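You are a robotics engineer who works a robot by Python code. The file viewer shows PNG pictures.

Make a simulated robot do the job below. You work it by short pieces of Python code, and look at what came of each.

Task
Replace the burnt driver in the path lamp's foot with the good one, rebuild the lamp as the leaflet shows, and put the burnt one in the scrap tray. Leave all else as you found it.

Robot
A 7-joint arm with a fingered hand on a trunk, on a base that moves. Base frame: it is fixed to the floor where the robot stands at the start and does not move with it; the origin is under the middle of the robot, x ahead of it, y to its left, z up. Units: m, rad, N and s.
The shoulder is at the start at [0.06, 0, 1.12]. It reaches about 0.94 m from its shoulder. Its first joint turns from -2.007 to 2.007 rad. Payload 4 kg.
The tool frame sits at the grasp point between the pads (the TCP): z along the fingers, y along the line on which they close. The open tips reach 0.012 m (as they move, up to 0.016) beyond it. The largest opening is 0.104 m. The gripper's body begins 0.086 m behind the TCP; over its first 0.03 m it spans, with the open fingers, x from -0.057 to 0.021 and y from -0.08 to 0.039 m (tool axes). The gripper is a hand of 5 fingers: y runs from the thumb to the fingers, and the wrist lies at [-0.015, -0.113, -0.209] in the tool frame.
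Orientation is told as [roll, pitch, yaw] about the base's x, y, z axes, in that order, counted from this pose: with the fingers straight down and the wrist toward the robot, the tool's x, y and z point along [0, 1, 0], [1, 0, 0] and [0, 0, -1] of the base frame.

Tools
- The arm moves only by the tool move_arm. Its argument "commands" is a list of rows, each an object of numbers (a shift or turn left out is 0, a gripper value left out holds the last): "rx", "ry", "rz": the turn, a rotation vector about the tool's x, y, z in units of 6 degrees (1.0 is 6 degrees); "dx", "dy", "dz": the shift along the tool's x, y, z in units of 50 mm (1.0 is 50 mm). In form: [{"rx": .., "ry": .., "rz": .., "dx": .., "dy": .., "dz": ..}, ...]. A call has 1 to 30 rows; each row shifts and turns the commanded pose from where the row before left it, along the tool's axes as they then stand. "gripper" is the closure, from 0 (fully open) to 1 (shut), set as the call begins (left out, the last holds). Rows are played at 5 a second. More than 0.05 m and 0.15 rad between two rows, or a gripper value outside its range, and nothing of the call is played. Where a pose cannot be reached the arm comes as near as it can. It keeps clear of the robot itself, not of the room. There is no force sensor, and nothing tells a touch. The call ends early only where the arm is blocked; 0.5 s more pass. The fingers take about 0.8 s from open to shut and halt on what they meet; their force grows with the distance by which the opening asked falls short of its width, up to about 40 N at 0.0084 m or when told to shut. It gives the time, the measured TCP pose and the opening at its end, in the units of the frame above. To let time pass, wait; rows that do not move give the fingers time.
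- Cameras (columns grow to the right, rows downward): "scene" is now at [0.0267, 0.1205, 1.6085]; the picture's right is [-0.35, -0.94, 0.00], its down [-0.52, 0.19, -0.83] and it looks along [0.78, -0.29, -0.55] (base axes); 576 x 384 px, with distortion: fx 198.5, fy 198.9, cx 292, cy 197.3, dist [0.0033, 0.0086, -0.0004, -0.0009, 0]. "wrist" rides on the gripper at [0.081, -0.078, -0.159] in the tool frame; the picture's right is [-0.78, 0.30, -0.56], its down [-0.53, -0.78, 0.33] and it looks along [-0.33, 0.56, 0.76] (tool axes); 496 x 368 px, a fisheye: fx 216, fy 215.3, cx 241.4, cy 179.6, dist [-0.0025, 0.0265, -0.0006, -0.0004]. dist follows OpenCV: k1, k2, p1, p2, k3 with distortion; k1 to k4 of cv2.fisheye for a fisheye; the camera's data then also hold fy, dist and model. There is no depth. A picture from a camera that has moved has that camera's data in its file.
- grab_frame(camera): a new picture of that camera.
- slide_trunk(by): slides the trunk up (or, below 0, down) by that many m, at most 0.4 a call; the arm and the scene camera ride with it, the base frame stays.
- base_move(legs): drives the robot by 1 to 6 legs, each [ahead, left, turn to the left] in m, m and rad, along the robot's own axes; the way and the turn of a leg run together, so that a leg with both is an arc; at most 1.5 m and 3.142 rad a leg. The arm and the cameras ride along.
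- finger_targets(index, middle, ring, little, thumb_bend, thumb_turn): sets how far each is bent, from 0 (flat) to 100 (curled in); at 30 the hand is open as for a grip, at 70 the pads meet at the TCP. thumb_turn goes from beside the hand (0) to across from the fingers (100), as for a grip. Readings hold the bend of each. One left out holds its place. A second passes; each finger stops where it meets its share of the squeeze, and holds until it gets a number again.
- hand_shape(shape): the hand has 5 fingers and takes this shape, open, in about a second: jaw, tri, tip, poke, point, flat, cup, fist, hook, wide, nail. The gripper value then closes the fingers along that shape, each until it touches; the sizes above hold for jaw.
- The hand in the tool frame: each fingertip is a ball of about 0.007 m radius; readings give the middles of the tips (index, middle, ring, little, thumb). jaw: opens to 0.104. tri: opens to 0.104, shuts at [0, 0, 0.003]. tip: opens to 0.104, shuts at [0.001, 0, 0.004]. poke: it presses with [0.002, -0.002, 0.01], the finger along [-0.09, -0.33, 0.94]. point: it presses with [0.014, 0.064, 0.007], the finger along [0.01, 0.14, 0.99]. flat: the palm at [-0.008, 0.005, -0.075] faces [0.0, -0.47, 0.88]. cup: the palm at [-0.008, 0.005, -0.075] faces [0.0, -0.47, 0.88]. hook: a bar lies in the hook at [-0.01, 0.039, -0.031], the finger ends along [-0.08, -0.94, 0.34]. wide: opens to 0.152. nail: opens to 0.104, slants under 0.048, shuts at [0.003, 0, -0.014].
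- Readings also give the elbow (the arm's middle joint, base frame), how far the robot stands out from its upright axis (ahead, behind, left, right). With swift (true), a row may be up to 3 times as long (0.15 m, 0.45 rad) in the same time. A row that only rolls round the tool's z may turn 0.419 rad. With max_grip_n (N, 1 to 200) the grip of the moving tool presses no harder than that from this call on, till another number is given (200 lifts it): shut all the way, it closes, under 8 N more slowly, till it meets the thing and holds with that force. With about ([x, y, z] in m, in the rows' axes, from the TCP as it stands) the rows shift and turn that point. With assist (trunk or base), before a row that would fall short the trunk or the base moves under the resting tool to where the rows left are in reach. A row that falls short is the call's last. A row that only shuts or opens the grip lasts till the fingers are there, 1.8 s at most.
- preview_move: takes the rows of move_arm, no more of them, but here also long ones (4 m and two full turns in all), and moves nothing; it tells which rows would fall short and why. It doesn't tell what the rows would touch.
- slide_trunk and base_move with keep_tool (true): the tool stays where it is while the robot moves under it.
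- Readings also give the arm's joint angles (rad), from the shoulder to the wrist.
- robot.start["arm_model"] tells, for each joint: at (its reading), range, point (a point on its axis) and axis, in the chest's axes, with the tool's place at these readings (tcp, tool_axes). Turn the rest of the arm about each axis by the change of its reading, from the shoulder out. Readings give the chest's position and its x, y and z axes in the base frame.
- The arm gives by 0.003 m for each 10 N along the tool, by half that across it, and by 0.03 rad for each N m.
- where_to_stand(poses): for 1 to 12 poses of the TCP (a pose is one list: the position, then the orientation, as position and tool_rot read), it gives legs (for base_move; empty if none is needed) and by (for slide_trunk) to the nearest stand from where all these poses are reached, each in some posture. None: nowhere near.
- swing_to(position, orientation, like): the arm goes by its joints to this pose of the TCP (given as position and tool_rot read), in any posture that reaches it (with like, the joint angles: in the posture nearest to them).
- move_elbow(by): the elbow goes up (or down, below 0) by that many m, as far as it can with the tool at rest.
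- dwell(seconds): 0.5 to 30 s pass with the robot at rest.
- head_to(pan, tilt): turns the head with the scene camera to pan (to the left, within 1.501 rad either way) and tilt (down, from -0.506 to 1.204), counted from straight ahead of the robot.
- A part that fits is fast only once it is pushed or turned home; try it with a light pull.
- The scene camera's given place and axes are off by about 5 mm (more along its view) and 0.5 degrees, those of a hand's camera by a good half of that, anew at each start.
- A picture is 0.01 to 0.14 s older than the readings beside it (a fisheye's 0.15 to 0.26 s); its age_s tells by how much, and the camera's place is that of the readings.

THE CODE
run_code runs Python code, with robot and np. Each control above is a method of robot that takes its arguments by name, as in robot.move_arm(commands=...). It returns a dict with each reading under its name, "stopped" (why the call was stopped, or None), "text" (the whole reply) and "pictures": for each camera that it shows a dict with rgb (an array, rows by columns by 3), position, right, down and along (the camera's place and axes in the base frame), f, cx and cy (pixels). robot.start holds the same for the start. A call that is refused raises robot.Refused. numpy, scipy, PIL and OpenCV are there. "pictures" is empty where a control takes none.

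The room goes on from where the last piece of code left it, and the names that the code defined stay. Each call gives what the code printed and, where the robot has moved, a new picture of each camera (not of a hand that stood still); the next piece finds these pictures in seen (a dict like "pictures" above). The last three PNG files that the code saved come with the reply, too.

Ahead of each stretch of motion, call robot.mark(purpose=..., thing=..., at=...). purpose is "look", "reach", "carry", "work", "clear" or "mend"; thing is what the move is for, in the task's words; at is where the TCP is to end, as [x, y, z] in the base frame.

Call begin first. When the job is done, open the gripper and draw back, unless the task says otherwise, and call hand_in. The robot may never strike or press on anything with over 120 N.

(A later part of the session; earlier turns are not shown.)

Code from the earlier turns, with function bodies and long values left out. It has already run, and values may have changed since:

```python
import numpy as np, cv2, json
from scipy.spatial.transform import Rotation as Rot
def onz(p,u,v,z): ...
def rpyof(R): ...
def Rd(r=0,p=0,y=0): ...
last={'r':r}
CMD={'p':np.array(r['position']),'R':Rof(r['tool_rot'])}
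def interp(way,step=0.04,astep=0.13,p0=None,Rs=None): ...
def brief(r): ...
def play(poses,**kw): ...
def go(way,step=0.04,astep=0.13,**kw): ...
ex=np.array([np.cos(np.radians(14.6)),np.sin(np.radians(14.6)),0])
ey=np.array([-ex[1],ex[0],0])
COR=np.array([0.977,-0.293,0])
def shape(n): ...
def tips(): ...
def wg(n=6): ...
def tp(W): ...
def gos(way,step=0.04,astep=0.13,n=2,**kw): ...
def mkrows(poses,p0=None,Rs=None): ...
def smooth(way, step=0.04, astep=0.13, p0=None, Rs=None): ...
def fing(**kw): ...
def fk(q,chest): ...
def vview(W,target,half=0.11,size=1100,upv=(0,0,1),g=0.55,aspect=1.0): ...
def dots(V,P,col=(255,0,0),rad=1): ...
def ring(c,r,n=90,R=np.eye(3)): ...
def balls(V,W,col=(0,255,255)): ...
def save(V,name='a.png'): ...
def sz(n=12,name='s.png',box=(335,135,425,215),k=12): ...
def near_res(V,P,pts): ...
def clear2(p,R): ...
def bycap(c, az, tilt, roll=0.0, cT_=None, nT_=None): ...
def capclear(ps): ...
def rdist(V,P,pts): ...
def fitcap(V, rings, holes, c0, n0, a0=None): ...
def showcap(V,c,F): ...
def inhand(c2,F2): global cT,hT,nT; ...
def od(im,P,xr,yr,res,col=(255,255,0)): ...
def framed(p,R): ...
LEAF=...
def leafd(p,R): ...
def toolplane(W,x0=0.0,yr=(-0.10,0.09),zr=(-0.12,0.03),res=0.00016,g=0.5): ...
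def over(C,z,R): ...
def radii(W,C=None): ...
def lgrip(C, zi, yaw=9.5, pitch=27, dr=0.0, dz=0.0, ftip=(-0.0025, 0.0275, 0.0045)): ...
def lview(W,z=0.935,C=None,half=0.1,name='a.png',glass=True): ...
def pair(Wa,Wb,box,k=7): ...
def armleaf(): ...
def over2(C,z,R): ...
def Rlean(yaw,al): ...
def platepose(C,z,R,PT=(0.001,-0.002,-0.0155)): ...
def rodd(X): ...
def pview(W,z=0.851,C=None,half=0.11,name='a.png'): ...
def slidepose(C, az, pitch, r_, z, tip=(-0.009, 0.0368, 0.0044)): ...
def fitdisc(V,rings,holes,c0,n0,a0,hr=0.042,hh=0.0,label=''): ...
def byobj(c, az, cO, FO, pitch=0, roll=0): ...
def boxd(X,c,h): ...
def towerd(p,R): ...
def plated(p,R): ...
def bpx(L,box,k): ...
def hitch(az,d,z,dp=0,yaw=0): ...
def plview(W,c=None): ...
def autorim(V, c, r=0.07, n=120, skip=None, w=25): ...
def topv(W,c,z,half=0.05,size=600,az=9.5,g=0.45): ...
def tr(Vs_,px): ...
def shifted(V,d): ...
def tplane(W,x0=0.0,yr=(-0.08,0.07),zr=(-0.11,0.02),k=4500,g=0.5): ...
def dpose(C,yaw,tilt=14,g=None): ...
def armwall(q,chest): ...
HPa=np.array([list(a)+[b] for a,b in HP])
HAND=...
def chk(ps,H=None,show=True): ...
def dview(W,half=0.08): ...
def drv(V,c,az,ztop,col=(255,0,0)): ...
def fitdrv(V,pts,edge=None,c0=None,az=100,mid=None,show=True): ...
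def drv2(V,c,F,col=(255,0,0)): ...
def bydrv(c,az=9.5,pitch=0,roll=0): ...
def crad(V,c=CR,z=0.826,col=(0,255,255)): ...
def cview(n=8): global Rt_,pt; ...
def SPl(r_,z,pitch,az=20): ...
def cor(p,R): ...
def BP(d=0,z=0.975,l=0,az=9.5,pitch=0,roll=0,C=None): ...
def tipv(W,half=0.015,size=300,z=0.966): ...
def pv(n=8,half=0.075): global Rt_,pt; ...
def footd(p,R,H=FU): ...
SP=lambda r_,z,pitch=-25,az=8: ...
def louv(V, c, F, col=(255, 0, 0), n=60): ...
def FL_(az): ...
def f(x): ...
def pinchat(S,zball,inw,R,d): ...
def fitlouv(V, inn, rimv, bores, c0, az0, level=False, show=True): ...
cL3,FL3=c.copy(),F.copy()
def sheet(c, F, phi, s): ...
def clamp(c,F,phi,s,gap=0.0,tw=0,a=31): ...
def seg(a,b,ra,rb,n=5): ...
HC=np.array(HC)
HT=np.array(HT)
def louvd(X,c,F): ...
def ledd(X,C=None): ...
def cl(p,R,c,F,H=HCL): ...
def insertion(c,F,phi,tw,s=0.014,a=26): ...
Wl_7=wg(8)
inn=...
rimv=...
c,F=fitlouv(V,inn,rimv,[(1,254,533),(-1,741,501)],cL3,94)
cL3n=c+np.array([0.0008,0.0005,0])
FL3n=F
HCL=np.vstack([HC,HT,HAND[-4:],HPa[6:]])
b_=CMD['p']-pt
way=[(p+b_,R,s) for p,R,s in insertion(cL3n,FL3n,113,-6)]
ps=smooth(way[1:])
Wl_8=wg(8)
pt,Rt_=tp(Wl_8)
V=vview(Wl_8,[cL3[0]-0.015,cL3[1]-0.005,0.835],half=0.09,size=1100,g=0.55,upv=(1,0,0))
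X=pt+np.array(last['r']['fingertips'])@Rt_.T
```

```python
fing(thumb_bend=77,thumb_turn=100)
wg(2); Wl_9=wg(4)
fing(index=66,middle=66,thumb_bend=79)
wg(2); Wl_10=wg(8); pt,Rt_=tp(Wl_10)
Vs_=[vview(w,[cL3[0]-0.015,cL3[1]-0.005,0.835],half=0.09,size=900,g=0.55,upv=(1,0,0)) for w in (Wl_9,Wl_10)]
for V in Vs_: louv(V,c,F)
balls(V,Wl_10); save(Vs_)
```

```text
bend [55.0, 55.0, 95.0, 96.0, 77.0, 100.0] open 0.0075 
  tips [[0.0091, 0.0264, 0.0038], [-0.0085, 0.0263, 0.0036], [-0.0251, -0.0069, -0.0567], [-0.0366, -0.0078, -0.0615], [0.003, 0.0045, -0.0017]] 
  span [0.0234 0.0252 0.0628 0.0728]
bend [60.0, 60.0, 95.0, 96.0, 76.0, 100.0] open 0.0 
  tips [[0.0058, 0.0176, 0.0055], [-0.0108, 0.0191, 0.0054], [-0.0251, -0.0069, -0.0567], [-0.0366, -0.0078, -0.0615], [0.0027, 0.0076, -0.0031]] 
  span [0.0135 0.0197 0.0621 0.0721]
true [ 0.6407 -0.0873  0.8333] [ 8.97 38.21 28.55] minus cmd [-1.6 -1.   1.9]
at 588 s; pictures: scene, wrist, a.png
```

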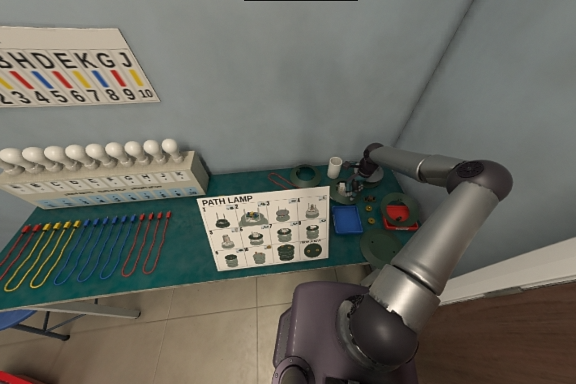

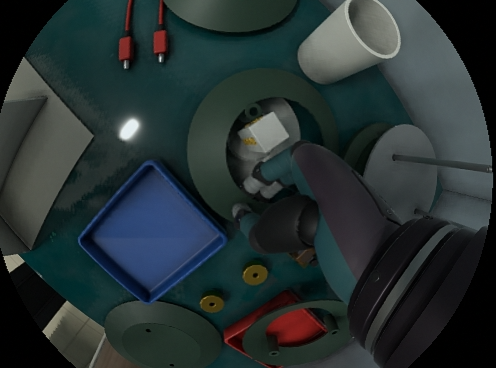

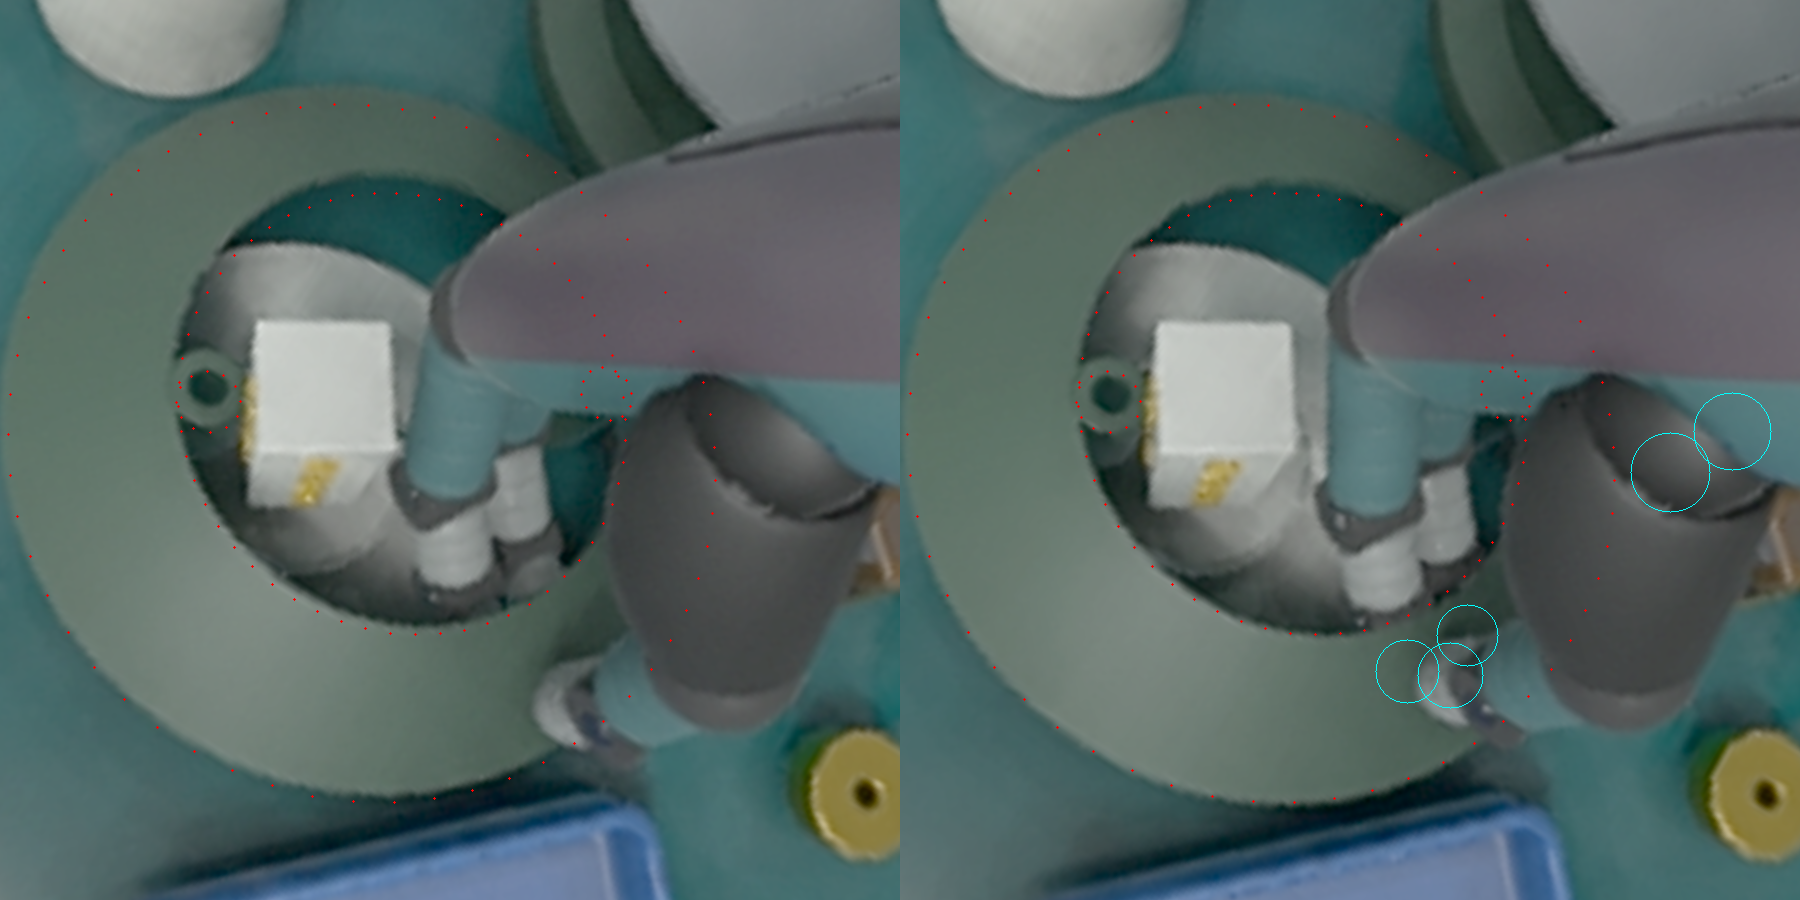

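```python
robot.mark(purpose='carry',thing='louvre',at=list(CMD['p']+[0,0,0.075]))
gos([(CMD['p']+[0,0.0015,0.02],None,0.005)],n=1); tips()
wg(2); Wl_11=wg(8); pt,Rt_=tp(Wl_11)
V=vview(Wl_11,[cL3[0]-0.015,cL3[1]-0.005,0.855],half=0.1,size=1100,g=0.55,upv=(1,0,0)); louv(V,c+[0,0.0015,0.021],F); balls(V,Wl_11); save(V)
```

```text
t 589.6 pos [0.6423, -0.0865, 0.8521] rpy [ 8.9 38.4 28.4] open 0.0 stopped None
   q [0.574, 1.168, 0.853, 1.321, -0.78, 1.089, -0.047] elbow [0.4186, -0.2336, 1.2524] bend [59.0, 60.0, 95.0, 96.0, 75.0, 100.0]
   err mm [-0.  -1.7  0.8] deg [ 0.14  0.24 -0.29]
tips [[0.0057, 0.0194, 0.006], [-0.0111, 0.0182, 0.0057], [-0.0251, -0.0069, -0.0567], [-0.0366, -0.0078, -0.0615], [0.0032, 0.0068, -0.002]] open 0.0
true [ 0.6396 -0.0872  0.8522] [ 9.   38.35 28.47] minus cmd [-2.7 -2.4  0.9]
at 590 s; pictures: scene, wrist, a.png
```

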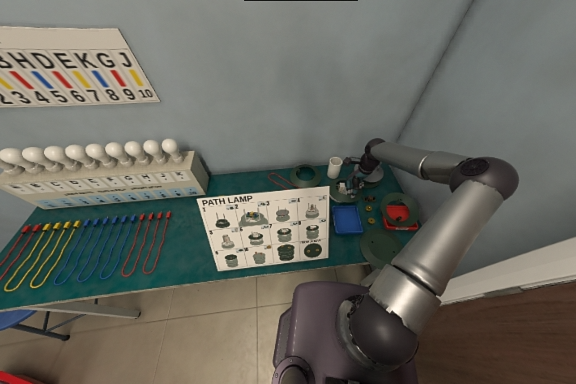

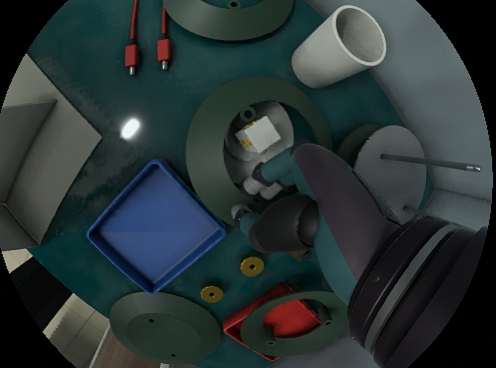

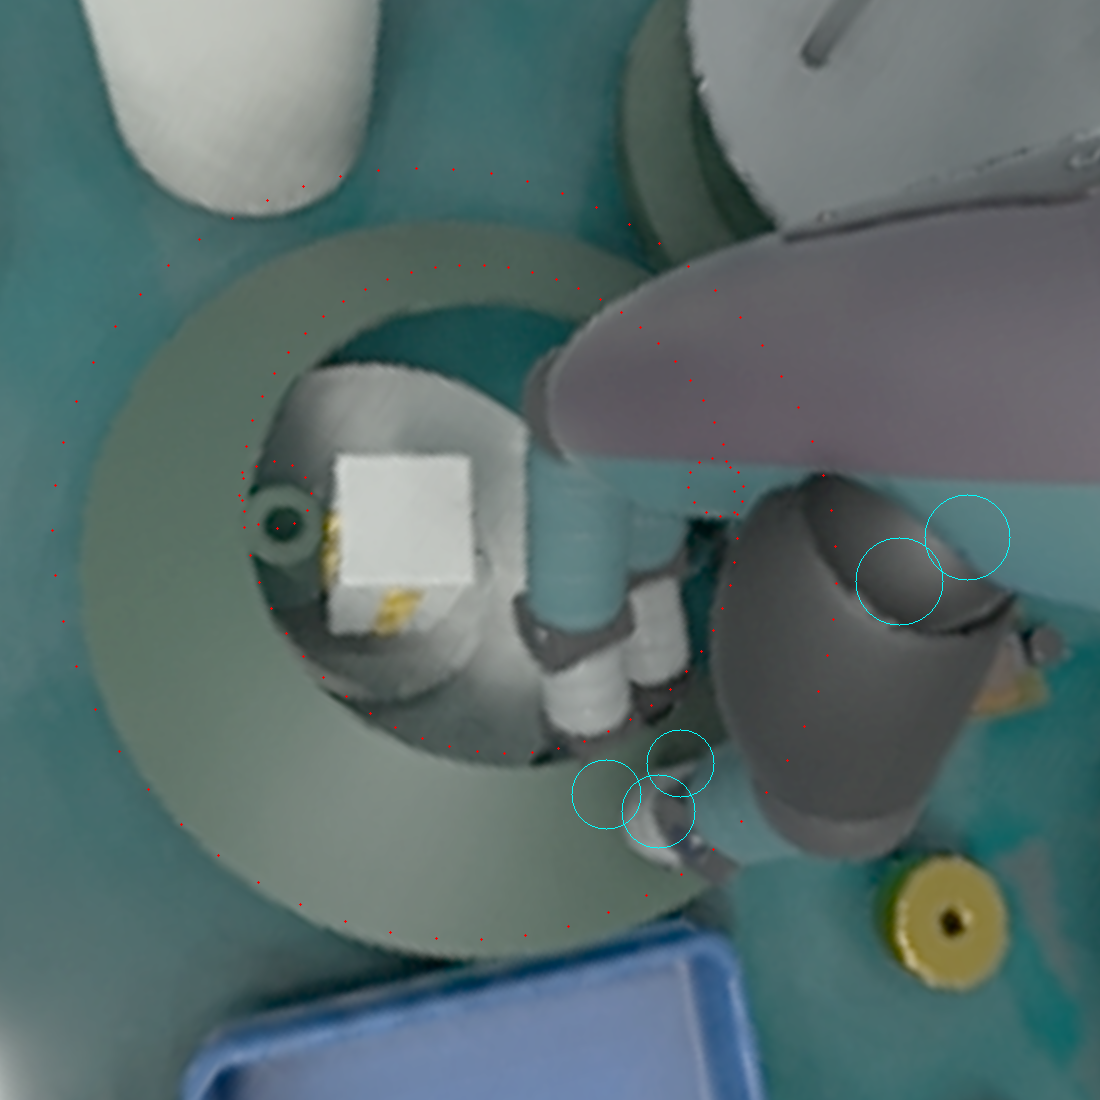

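```python
inn=[(250,500),(268,430),(320,365),(390,320),(480,304),(570,318),(660,722),(560,763),(490,765),(410,742),(330,690),(275,620)]
rimv=[(82,570),(100,460),(155,355),(240,275),(340,232),(450,222),(560,236),(650,270),(690,900),(610,940),(500,960),(380,940),(250,878),(150,780),(95,670)]
c1,F1=fitlouv(V,inn,rimv,[(1,283,524)],c+[0,0,0.01],95)
print('lowest rim',ring(c1-0.0179*F1[:,2],0.08,60,F1)[:,2].min(),'sleeve bottoms',[(c1+s*0.042*F1[:,0]-0.027*F1[:,2]).round(4) for s in (1,-1)])
X=pt+np.array(last['r']['fingertips'])@Rt_.T; v=(X-c1)@F1; print(np.hypot(v[:,0],v[:,1]).round(4),v[:,2].round(4),louvd(X,c1,F1).round(4))
P,d,n=sheet(c1,F1,110,0.013); dt=Rt_.T@d; print('a',np.degrees(np.arctan2(-dt[1],dt[2])),Rt_.T@n)
S=sz(12,'s.png',(310,150,390,215),12)
```

```text
louvre c [ 0.7001 -0.0546  0.8429] az 96.0 left-down 0.4 far-down 8.0 rms 2.6 sleeves [ 0.6957 -0.0128  0.8426] [ 0.7045 -0.0964  0.8432]
lowest rim 0.8140169838905078 sleeve bottoms [array([ 0.692 , -0.0134,  0.8158]), array([ 0.7008, -0.097 ,  0.8164])]
[0.0556 0.0584 0.0577 0.0644 0.0623] [-0.0143 -0.0149  0.05    0.0536 -0.0013] [0.0076 0.0069 0.0509 0.0559 0.0051]
a 32.848636616438526 [ 0.06133858 -0.84095476 -0.53754958]
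at 590 s; pictures: s.png
```

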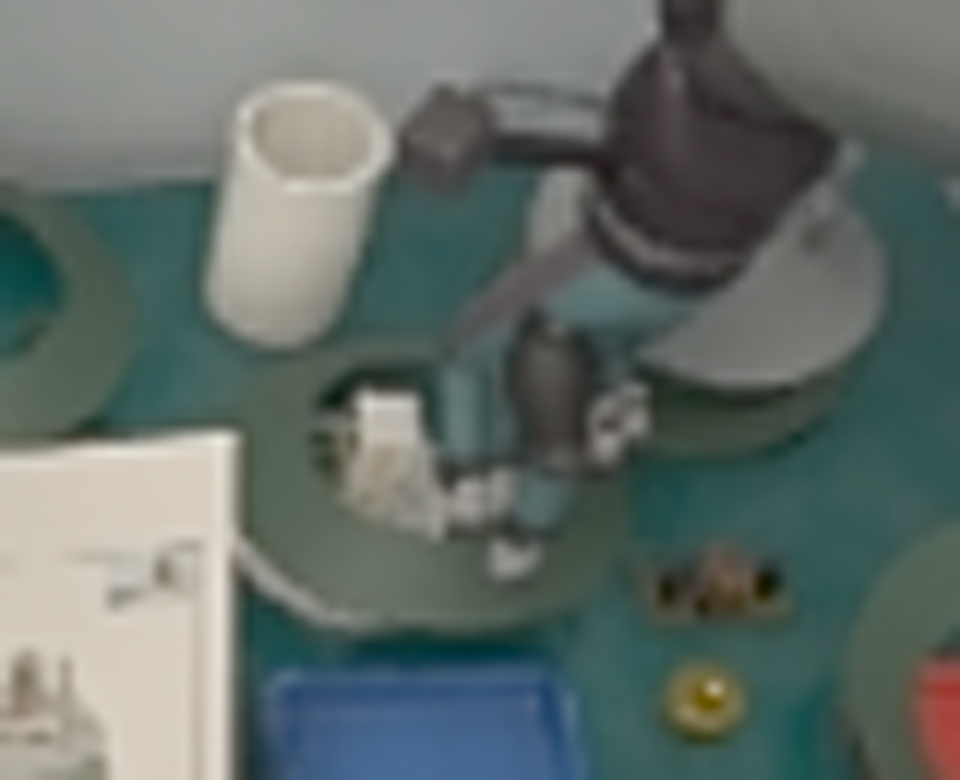

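```python
cLt,FLt=Rt_.T@(c1-pt),Rt_.T@F1
def bylouv(c,az=95,far=0,left=0):
    R=Rot.from_euler('ZYX',[az,left,far],degrees=True).as_matrix()@FLt.T; return np.array(c,float)-R@cLt,R
print('stand',onz(Wl_11,103,136,0.803),onz(Wl_11,35,246,0.803))
Tc=np.array([onz(Wl_11,u,v,0.818) for u,v in [(161,155),(231,232),(154,296),(83,233)]]); print(Tc,Tc.mean(0))
TR=np.array([0.549,-0.0645])
way=[bylouv([0.701,-0.0515,0.872],95.5,3)+(0.01,),bylouv([0.699,-0.051,0.902],96)+(0.012,),bylouv([0.66,-0.056,0.909],98)+(0.03,),bylouv([0.575,-0.064,0.895],100)+(0.03,),bylouv([TR[0]+0.002,TR[1]+0.001,0.856],100)+(0.018,)]
ps=smooth(way); chk(ps,HCL); print(min(leafd(p,R) for p,R in ps),np.degrees(rpyof(ps[-1][1])))
print(robot.preview_move(commands=mkrows(ps))['text'])
p,R=ps[-1]; print(np.linalg.norm(LEAF-(p+R@np.array([0.081,-0.078,-0.159])),axis=1).min())
```

```text
stand [0.5563 0.0569 0.803 ] [0.3614 0.0088 0.803 ]
[[ 0.6061 -0.001   0.818 ]
 [ 0.6222 -0.1087  0.818 ]
 [ 0.4931 -0.1323  0.818 ]
 [ 0.4709 -0.0193  0.818 ]] [ 0.548075 -0.065325  0.818   ]
12 {'plate': (0.06, 0), 'tower': (0.01, 0), 'rods': (0.07, 0), 'foot': (0.074, 0), 'back': (0.182, 0), 'right': (0.205, 0), 'leaf': (0.041, 11), 'glass': (0.082, 0)}
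0.041 [ 5.89455956 30.75575194 30.75257951]
every row is in reach
fingertips at the last pose, as now bent (base frame): [[0.502, -0.088, 0.843], [0.509, -0.104, 0.842], [0.527, -0.116, 0.906], [0.534, -0.126, 0.911], [0.498, -0.095, 0.855]]
0.0758473086102295
at 590 s; pictures: scene, wrist
```

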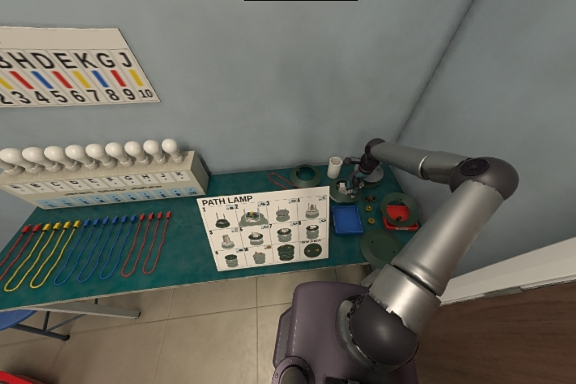

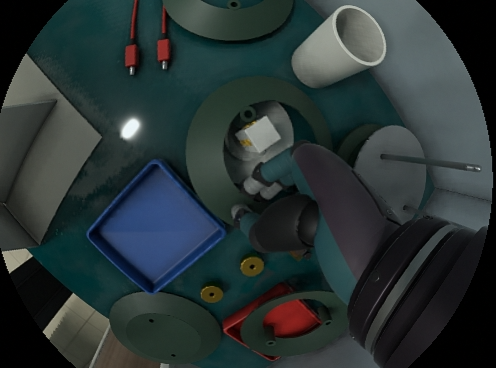

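```python
robot.mark(purpose='carry',thing='louvre',at=list(bylouv([TR[0],TR[1],0.836],100)[0]))
play(ps+[ps[-1]]); tips()
wg(2); Wl_12=wg(8); pt,Rt_=tp(Wl_12); print(armleaf())
def heldv(W,half=0.105):
    c=pt+Rt_@cLt; F=Rt_@FLt; V=vview(W,c+[-0.005,0,-0.005],half=half,size=1100,g=0.55,upv=(1,0,0)); louv(V,c,F); save(V); print('held',c.round(4)); return V
V=heldv(Wl_12)
```

```text
t 592.6 pos [0.4947, -0.1018, 0.8558] rpy [ 5.9 30.7 31.1] open 0.0 stopped None
   q [0.906, 0.89, 0.897, 1.998, -0.906, 0.675, 0.049] elbow [0.3178, -0.2757, 1.3398] bend [59.0, 60.0, 95.0, 96.0, 75.0, 100.0]
   err mm [ 2.4 -1.4 -0.4] deg [ 0.03 -0.04  0.36]
tips [[0.0057, 0.0194, 0.006], [-0.0111, 0.0182, 0.0057], [-0.0251, -0.0069, -0.0567], [-0.0366, -0.0078, -0.0615], [0.0032, 0.0068, -0.002]] open 0.0
true [ 0.4922 -0.1025  0.8578] [ 6.01 30.68 30.95] minus cmd [-0.1 -2.1  1.5]
0.176
held [ 0.5508 -0.0655  0.8576]
at 593 s; pictures: scene, wrist, a.png
```

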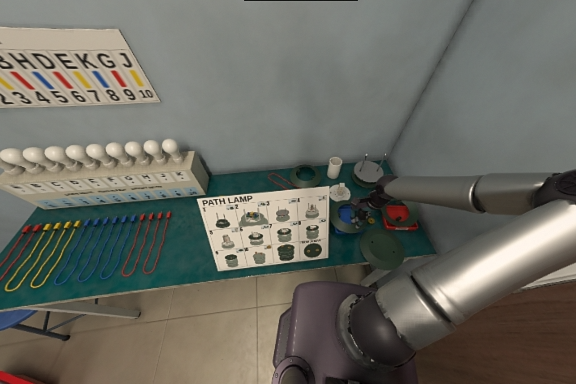

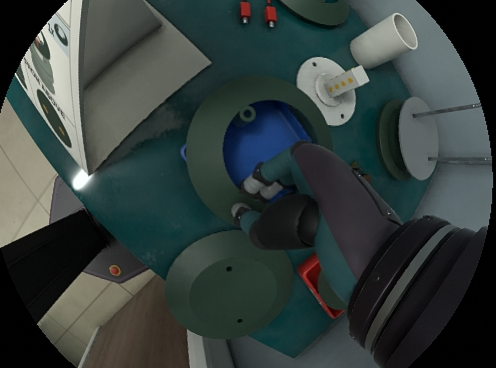

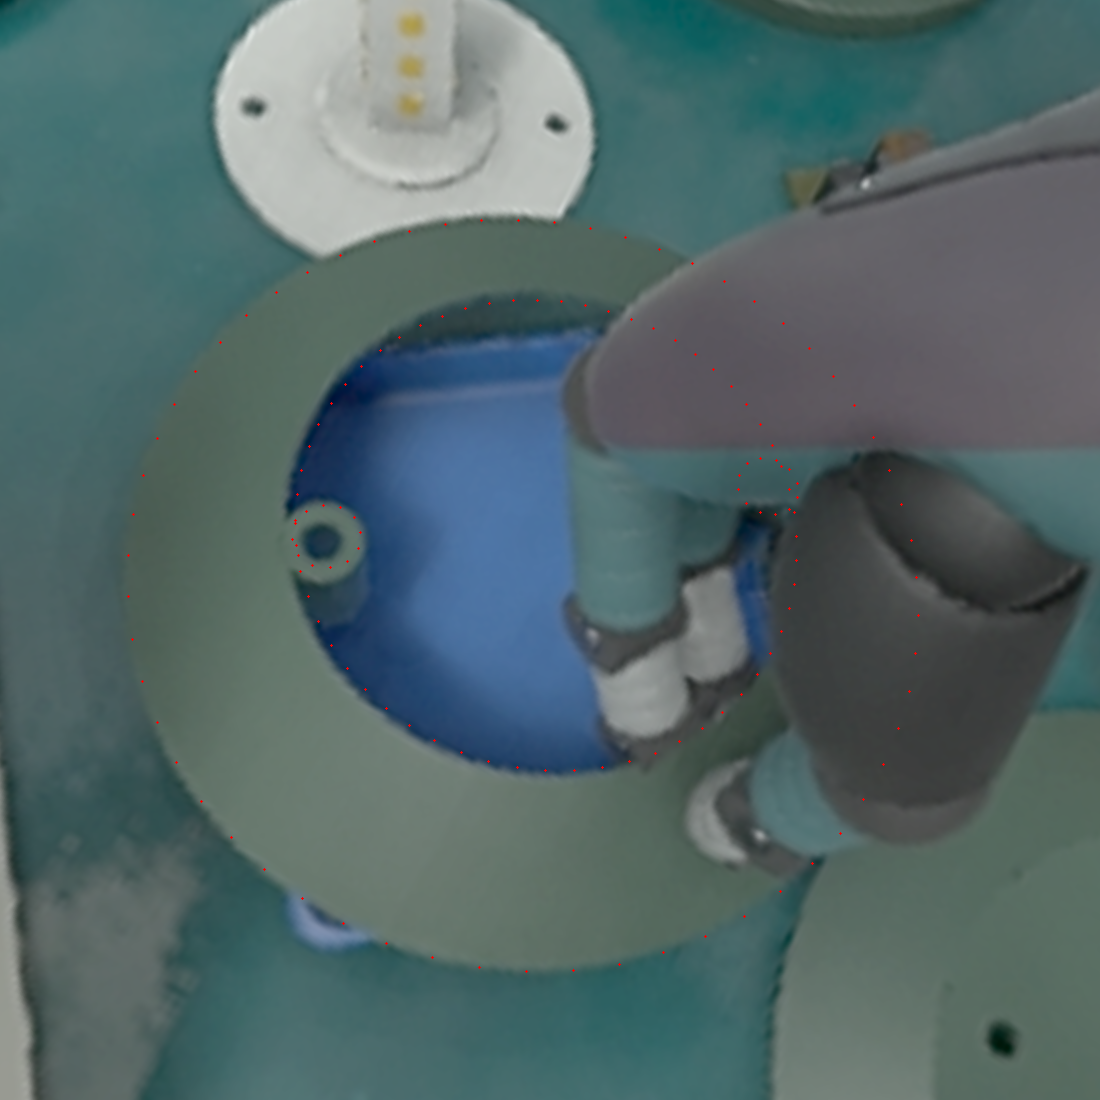

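```python
def armframe():
    r=last['r']; pts=fk(np.array(r['joint angles']),r['chest position'])[2]; P=np.vstack([np.linspace(pts[1],pts[3],20),np.linspace(pts[3],pts[5],20)])
    return np.hypot(np.maximum(np.abs(P@ex-0.2025)-0.0325,0),np.maximum((P-COR)@ey-0.102,0)).min().round(3),((P-COR)@ey).min().round(3)
print(armframe())
r=robot.move_elbow(by=0.05); last['r']=r; brief(r); print(armframe(),armleaf())
wg(2); Wl_13=wg(6); pt,Rt_=tp(Wl_13); V=heldv(Wl_13)
Tq=np.array([[0.5484,-0.0640,0.818]])+np.array([[a*0.0655,b*0.0555,0] for a in (1,-1) for b in (1,-1)])@FL_(10).T
for i,j in ((0,1),(1,3),(3,2),(2,0)): dots(V,np.linspace(Tq[i],Tq[j],20),(255,255,0))
save(V)
```

```text
(np.float64(0.082), np.float64(0.184))
t 593.9 pos [0.4942, -0.1017, 0.8568] rpy [ 6.  30.5 30.9] open 0.0 stopped None
   q [0.604, 0.709, 0.503, 1.997, -0.382, 0.503, -0.358] elbow [0.3367, -0.1883, 1.3843] bend [59.0, 60.0, 95.0, 96.0, 75.0, 100.0]
(np.float64(0.165), np.float64(0.261)) 0.176
true [ 0.4939 -0.1013  0.8572] [ 5.98 30.68 30.95] minus cmd [ 1.6 -0.8  1. ]
held [ 0.5525 -0.0642  0.8571]
at 594 s; pictures: scene, wrist, a.png
```

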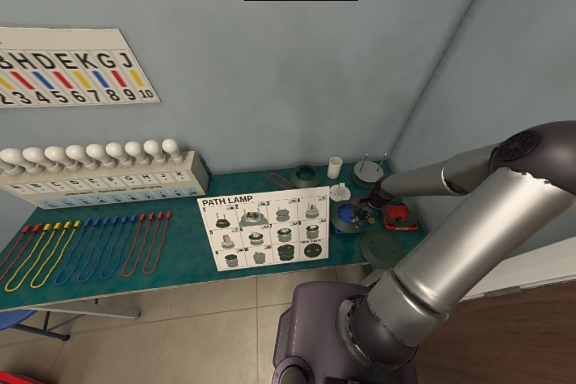

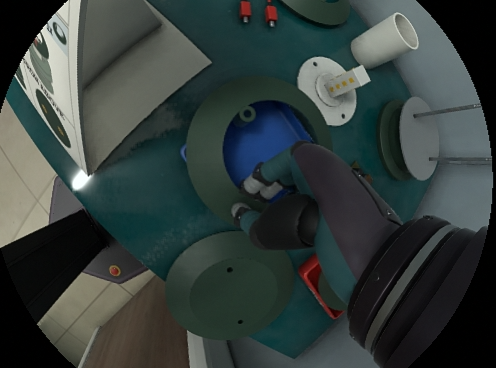

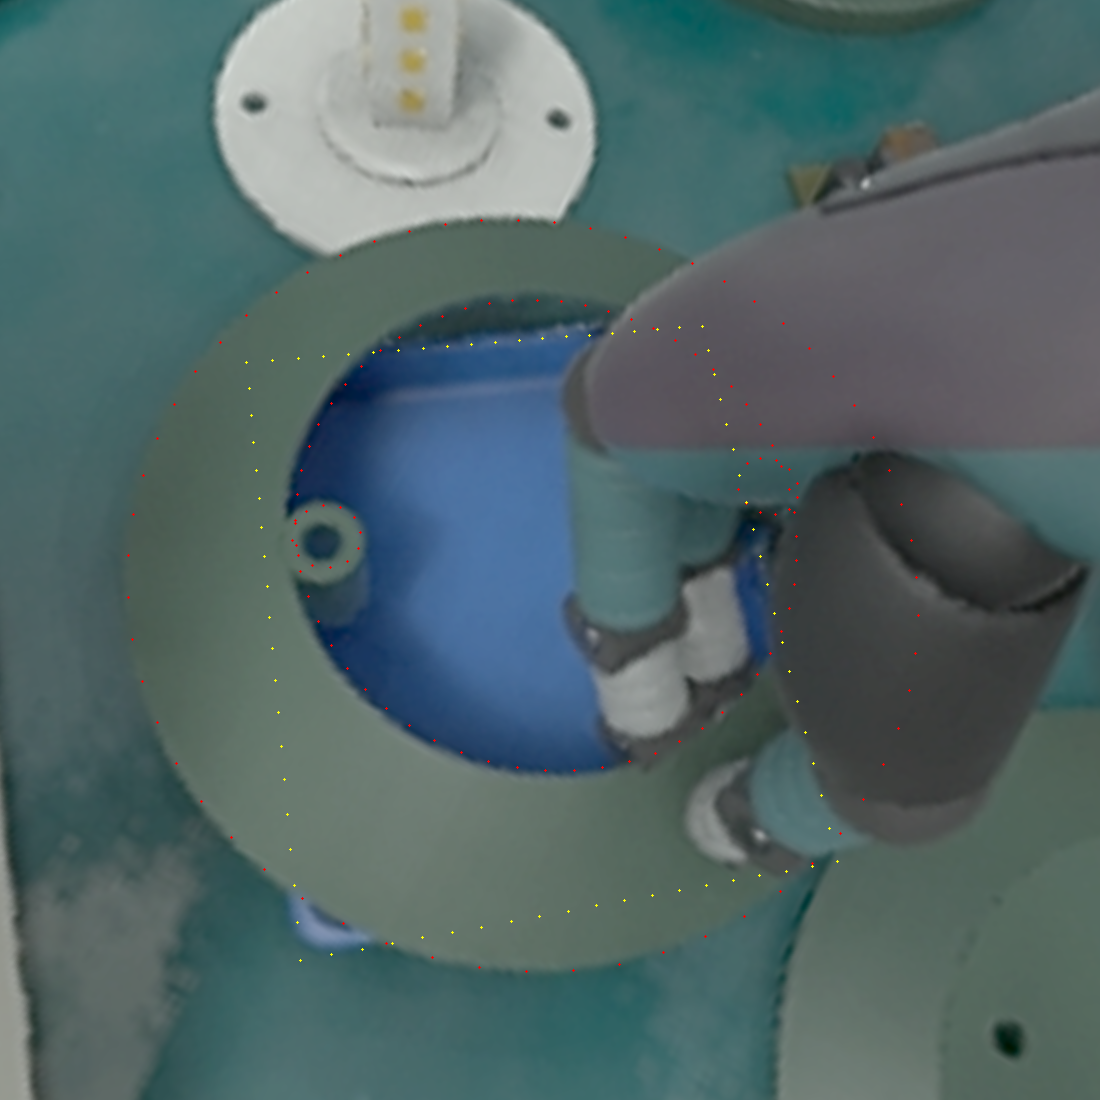

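```python
TR=np.array([0.5485,-0.0632])
gos([bylouv([TR[0],TR[1],0.842],100)+(0.008,),bylouv([TR[0],TR[1],0.8345],100)+(0.003,)],n=1); tips()
wg(2); Wl_14=wg(6); pt,Rt_=tp(Wl_14); V=heldv(Wl_14)
```

```text
t 595.6 pos [0.4934, -0.1009, 0.8382] rpy [ 5.9 30.4 30.9] open 0.0008 stopped None
   q [0.578, 0.752, 0.468, 2.002, -0.407, 0.447, -0.342] elbow [0.347, -0.1904, 1.3783] bend [62.0, 63.0, 95.0, 96.0, 76.0, 100.0]
   err mm [ 3.6 -0.8  3.5] deg [ 0.2  -0.33  0.18]
tips [[0.0056, 0.0155, 0.0049], [-0.0113, 0.0141, 0.0056], [-0.0251, -0.0069, -0.0567], [-0.0366, -0.0078, -0.0615], [0.0024, 0.004, -0.0035]] open 0.0008
true [ 0.4892 -0.1015  0.8376] [ 5.89 30.43 30.95] minus cmd [-0.7 -1.4  2.9]
held [ 0.5477 -0.0644  0.8378]
at 596 s; pictures: scene, wrist, a.png
```

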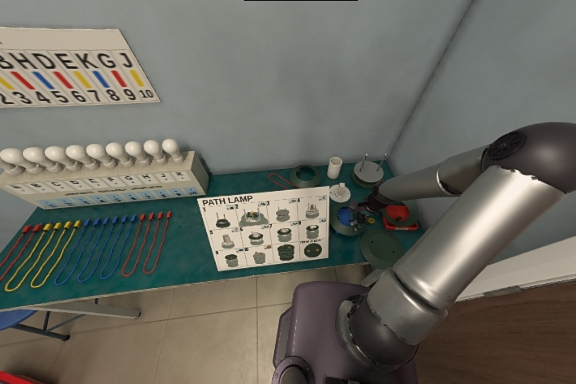

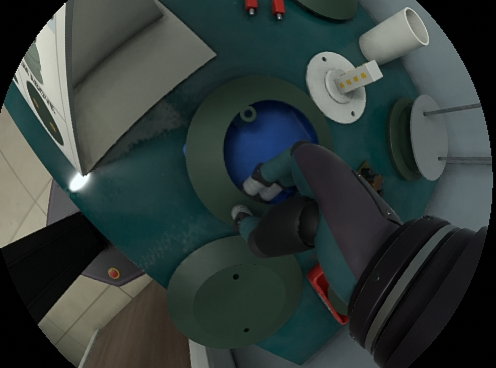

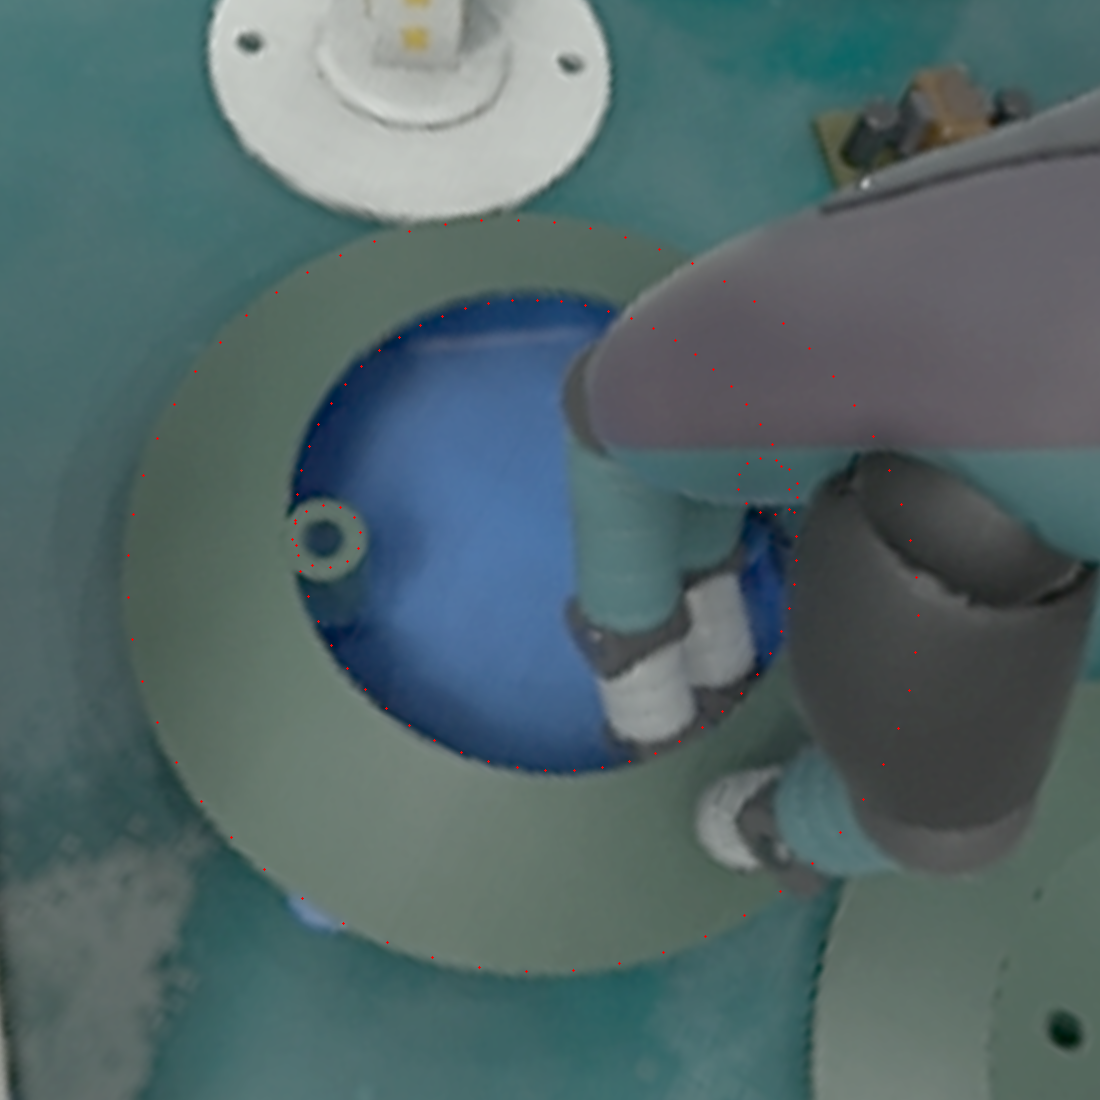

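```python
cT3=np.array([0.547,-0.0645,0.839]); FT3=FL_(100)
robot.mark(purpose='clear',thing='louvre',at=list(CMD['p']+[0.02,0.012,0.05]))
fing(index=54,middle=54,thumb_bend=60)
h=np.array([np.cos(np.radians(30)),np.sin(np.radians(30)),0]); p0=CMD['p'].copy(); R_=CMD['R']
way=[(p0+0.009*h+[0,0,0.004],R_,0.005),(p0+0.02*h+[0,0,0.011],R_,0.006),(p0+0.024*h+[0,0,0.025],R_,0.01),(p0+0.03*h+[0,0,0.05],R_,0.02)]
ps=smooth(way); print([cl(p+[-0.0007,-0.0014,0.001],R,cT3,FT3)[0] for p,R in ps])
play(ps); tips()
wg(2); Wl_15=wg(8); pt,Rt_=tp(Wl_15)
V=vview(Wl_15,cT3,half=0.1,size=900,g=0.55,upv=(1,0,0)); louv(V,cT3,FT3)
Ve=vview(Wl_15,[0.692,-0.032,0.83],half=0.07,size=900,g=0.8); save([V,Ve])
```

```text
bend [54.0, 54.0, 95.0, 96.0, 58.0, 100.0] open 0.0347 
  tips [[0.0063, 0.0281, 0.0045], [-0.0113, 0.0278, 0.0043], [-0.0251, -0.0069, -0.0567], [-0.0366, -0.0078, -0.0615], [0.0008, -0.0219, 0.0015]] 
  span [0.0504 0.0512 0.0654 0.0746]
[np.float64(0.0052), np.float64(0.0062), np.float64(0.0071), np.float64(0.008), np.float64(0.0085), np.float64(0.014), np.float64(0.0284)]
t 598.6 pos [0.5179, -0.0867, 0.8861] rpy [ 5.8 30.5 30.9] open 0.0348 stopped None
   q [0.572, 0.67, 0.538, 1.932, -0.337, 0.597, -0.344] elbow [0.3281, -0.1782, 1.3907] bend [54.0, 54.0, 95.0, 96.0, 60.0, 100.0]
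   err mm [ 2.1 -1.6  1.4] deg [ 0.06 -0.28  0.18]
tips [[0.0063, 0.0281, 0.0045], [-0.0113, 0.0278, 0.0043], [-0.0251, -0.0069, -0.0567], [-0.0366, -0.0078, -0.0615], [-0.0006, -0.0213, 0.0031]] open 0.0348
true [ 0.5164 -0.087   0.8852] [ 5.84 30.55 30.75] minus cmd [ 0.6 -1.9  0.5]
at 599 s; pictures: scene, wrist, a.png
```

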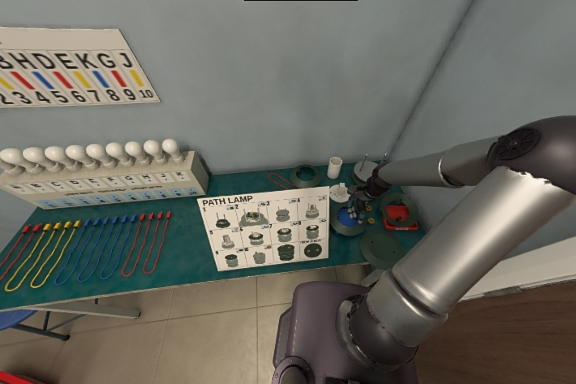

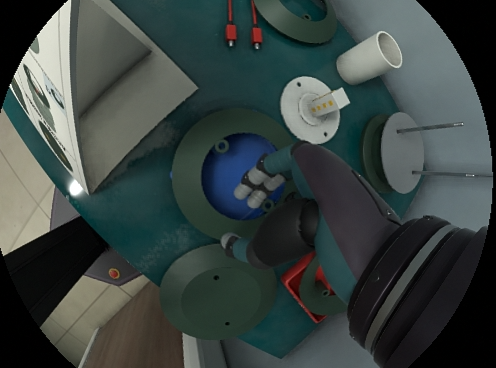

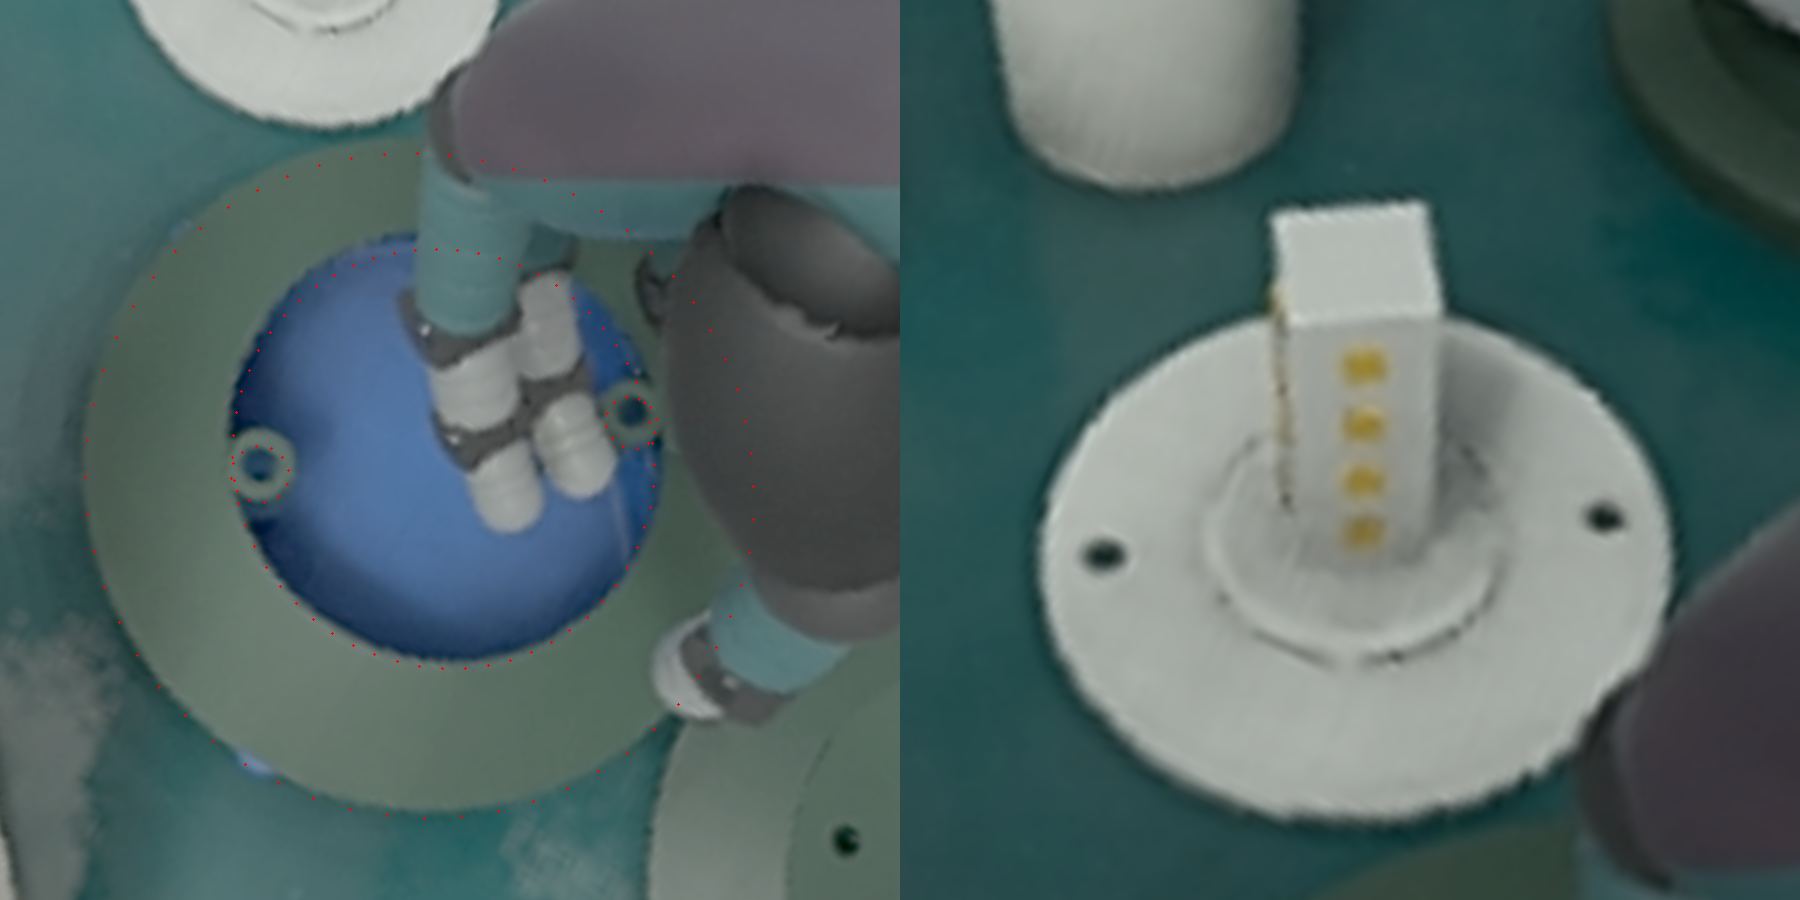

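```python
hL,hR=onz(Ve,205,555,0.8035),onz(Ve,703,519,0.8035); print(hL,hR,(hL+hR)/2,np.linalg.norm(hL-hR),np.degrees(np.arctan2(*(hL-hR)[1::-1])))
print(np.mean([onz(Ve,u,v,0.866) for u,v in [(372,215),(527,202),(540,311),(392,323)]],0))
LEDc=np.array([0.6925,-0.0325]); RE=Rd(0,0,3)
pE=over2(LEDc,0.8545,RE)+[0,0.001,0]
ps=smooth([([0.60,-0.06,0.915],Rd(3,16,17)),(pE+[-0.01,0,0.05],RE)]); chk(ps,HCL); print(robot.preview_move(commands=mkrows(ps))['text'])
robot.mark(purpose='reach',thing='LED module',at=list(pE))
play(ps); shape('jaw')
gos([(pE+[0,0,0.028],RE,0.015)],n=1,gripper=0.55,max_grip_n=14); tips()
wg(2); We_0=wg(8); pt,Rt_=tp(We_0); print(armleaf())
def ledv(V,c,F,col=(255,0,0)):
    # c: centre of the disc's top; F[:,0] toward the left hole
    dots(V,ring(c,0.053,60,F),col); t=np.linspace(-1,1,9)[:,None]
    for s in (1,-1):
        dots(V,ring(c+s*0.042*F[:,0],0.0035,10,F),col)
        dots(V,c+0.0625*F[:,2]+s*0.0105*F[:,0]+t*0.0105*F[:,1],col); dots(V,c+0.0625*F[:,2]+s*0.0105*F[:,1]+t*0.0105*F[:,0],col)
V=vview(We_0,[LEDc[0],LEDc[1],0.83],half=0.075,size=1100,g=0.8); ledv(V,np.r_[LEDc,0.8035],FL_(93)); balls(V,We_0); save(V)
```

```text
[0.6929 0.0086 0.8035] [ 0.6969 -0.0748  0.8035] [ 0.6949 -0.0331  0.8035] 0.08349586816124496 92.74589483027923
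[ 0.6974  -0.03335  0.866  ]
6 {'plate': (0.104, 5), 'tower': (0.027, 5), 'rods': (0.102, 5), 'foot': (0.119, 5), 'back': (0.168, 5), 'right': (0.239, 0), 'leaf': (0.021, 1), 'glass': (0.065, 5)}
every row is in reach
fingertips at the last pose, as now bent (base frame): [[0.711, -0.022, 0.902], [0.711, -0.04, 0.902], [0.677, -0.055, 0.962], [0.677, -0.066, 0.968], [0.662, -0.031, 0.903]]
t 600.3 pos [0.6833, -0.0293, 0.9055] rpy [0.2 0.2 3.3] open 0.0348 stopped None
   q [0.023, 0.653, 0.052, 1.847, -0.255, -0.003, 0.208] elbow [0.3605, -0.064, 1.3966] bend [54.0, 54.0, 95.0, 96.0, 60.0, 100.0]
   err mm [0.9 0.  1. ] deg [0.22 0.18 0.32]
jaw 0.0965 [32.0, 31.0, 37.0, 41.0, 33.0, 98.0] [[0.0062, 0.0586, 0.0028], [-0.0109, 0.0577, 0.0052], [-0.0268, 0.0499, 0.0017], [-0.044, 0.0478, -0.014], [-0.0002, -0.0588, 0.0028]]
t 602.6 pos [0.6926, -0.0299, 0.8838] rpy [0.1 0.2 3.2] open 0.0472 stopped None
   q [0.01, 0.724, 0.033, 1.805, -0.25, -0.035, 0.206] elbow [0.3778, -0.0616, 1.3805] bend [52.0, 51.0, 52.0, 52.0, 51.0, 100.0]
   err mm [ 0.2 -0.6  1.3] deg [0.11 0.18 0.21]
tips [[0.0054, 0.0304, 0.0048], [-0.0112, 0.0308, 0.004], [-0.0266, 0.0324, -0.0005], [-0.043, 0.0331, -0.012], [0.0002, -0.0306, 0.003]] open 0.0472
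true [ 0.6926 -0.03    0.8832] [0.17 0.07 3.22] minus cmd [ 0.2 -0.7  0.7]
0.116
at 603 s; pictures: scene, wrist, a.png
```

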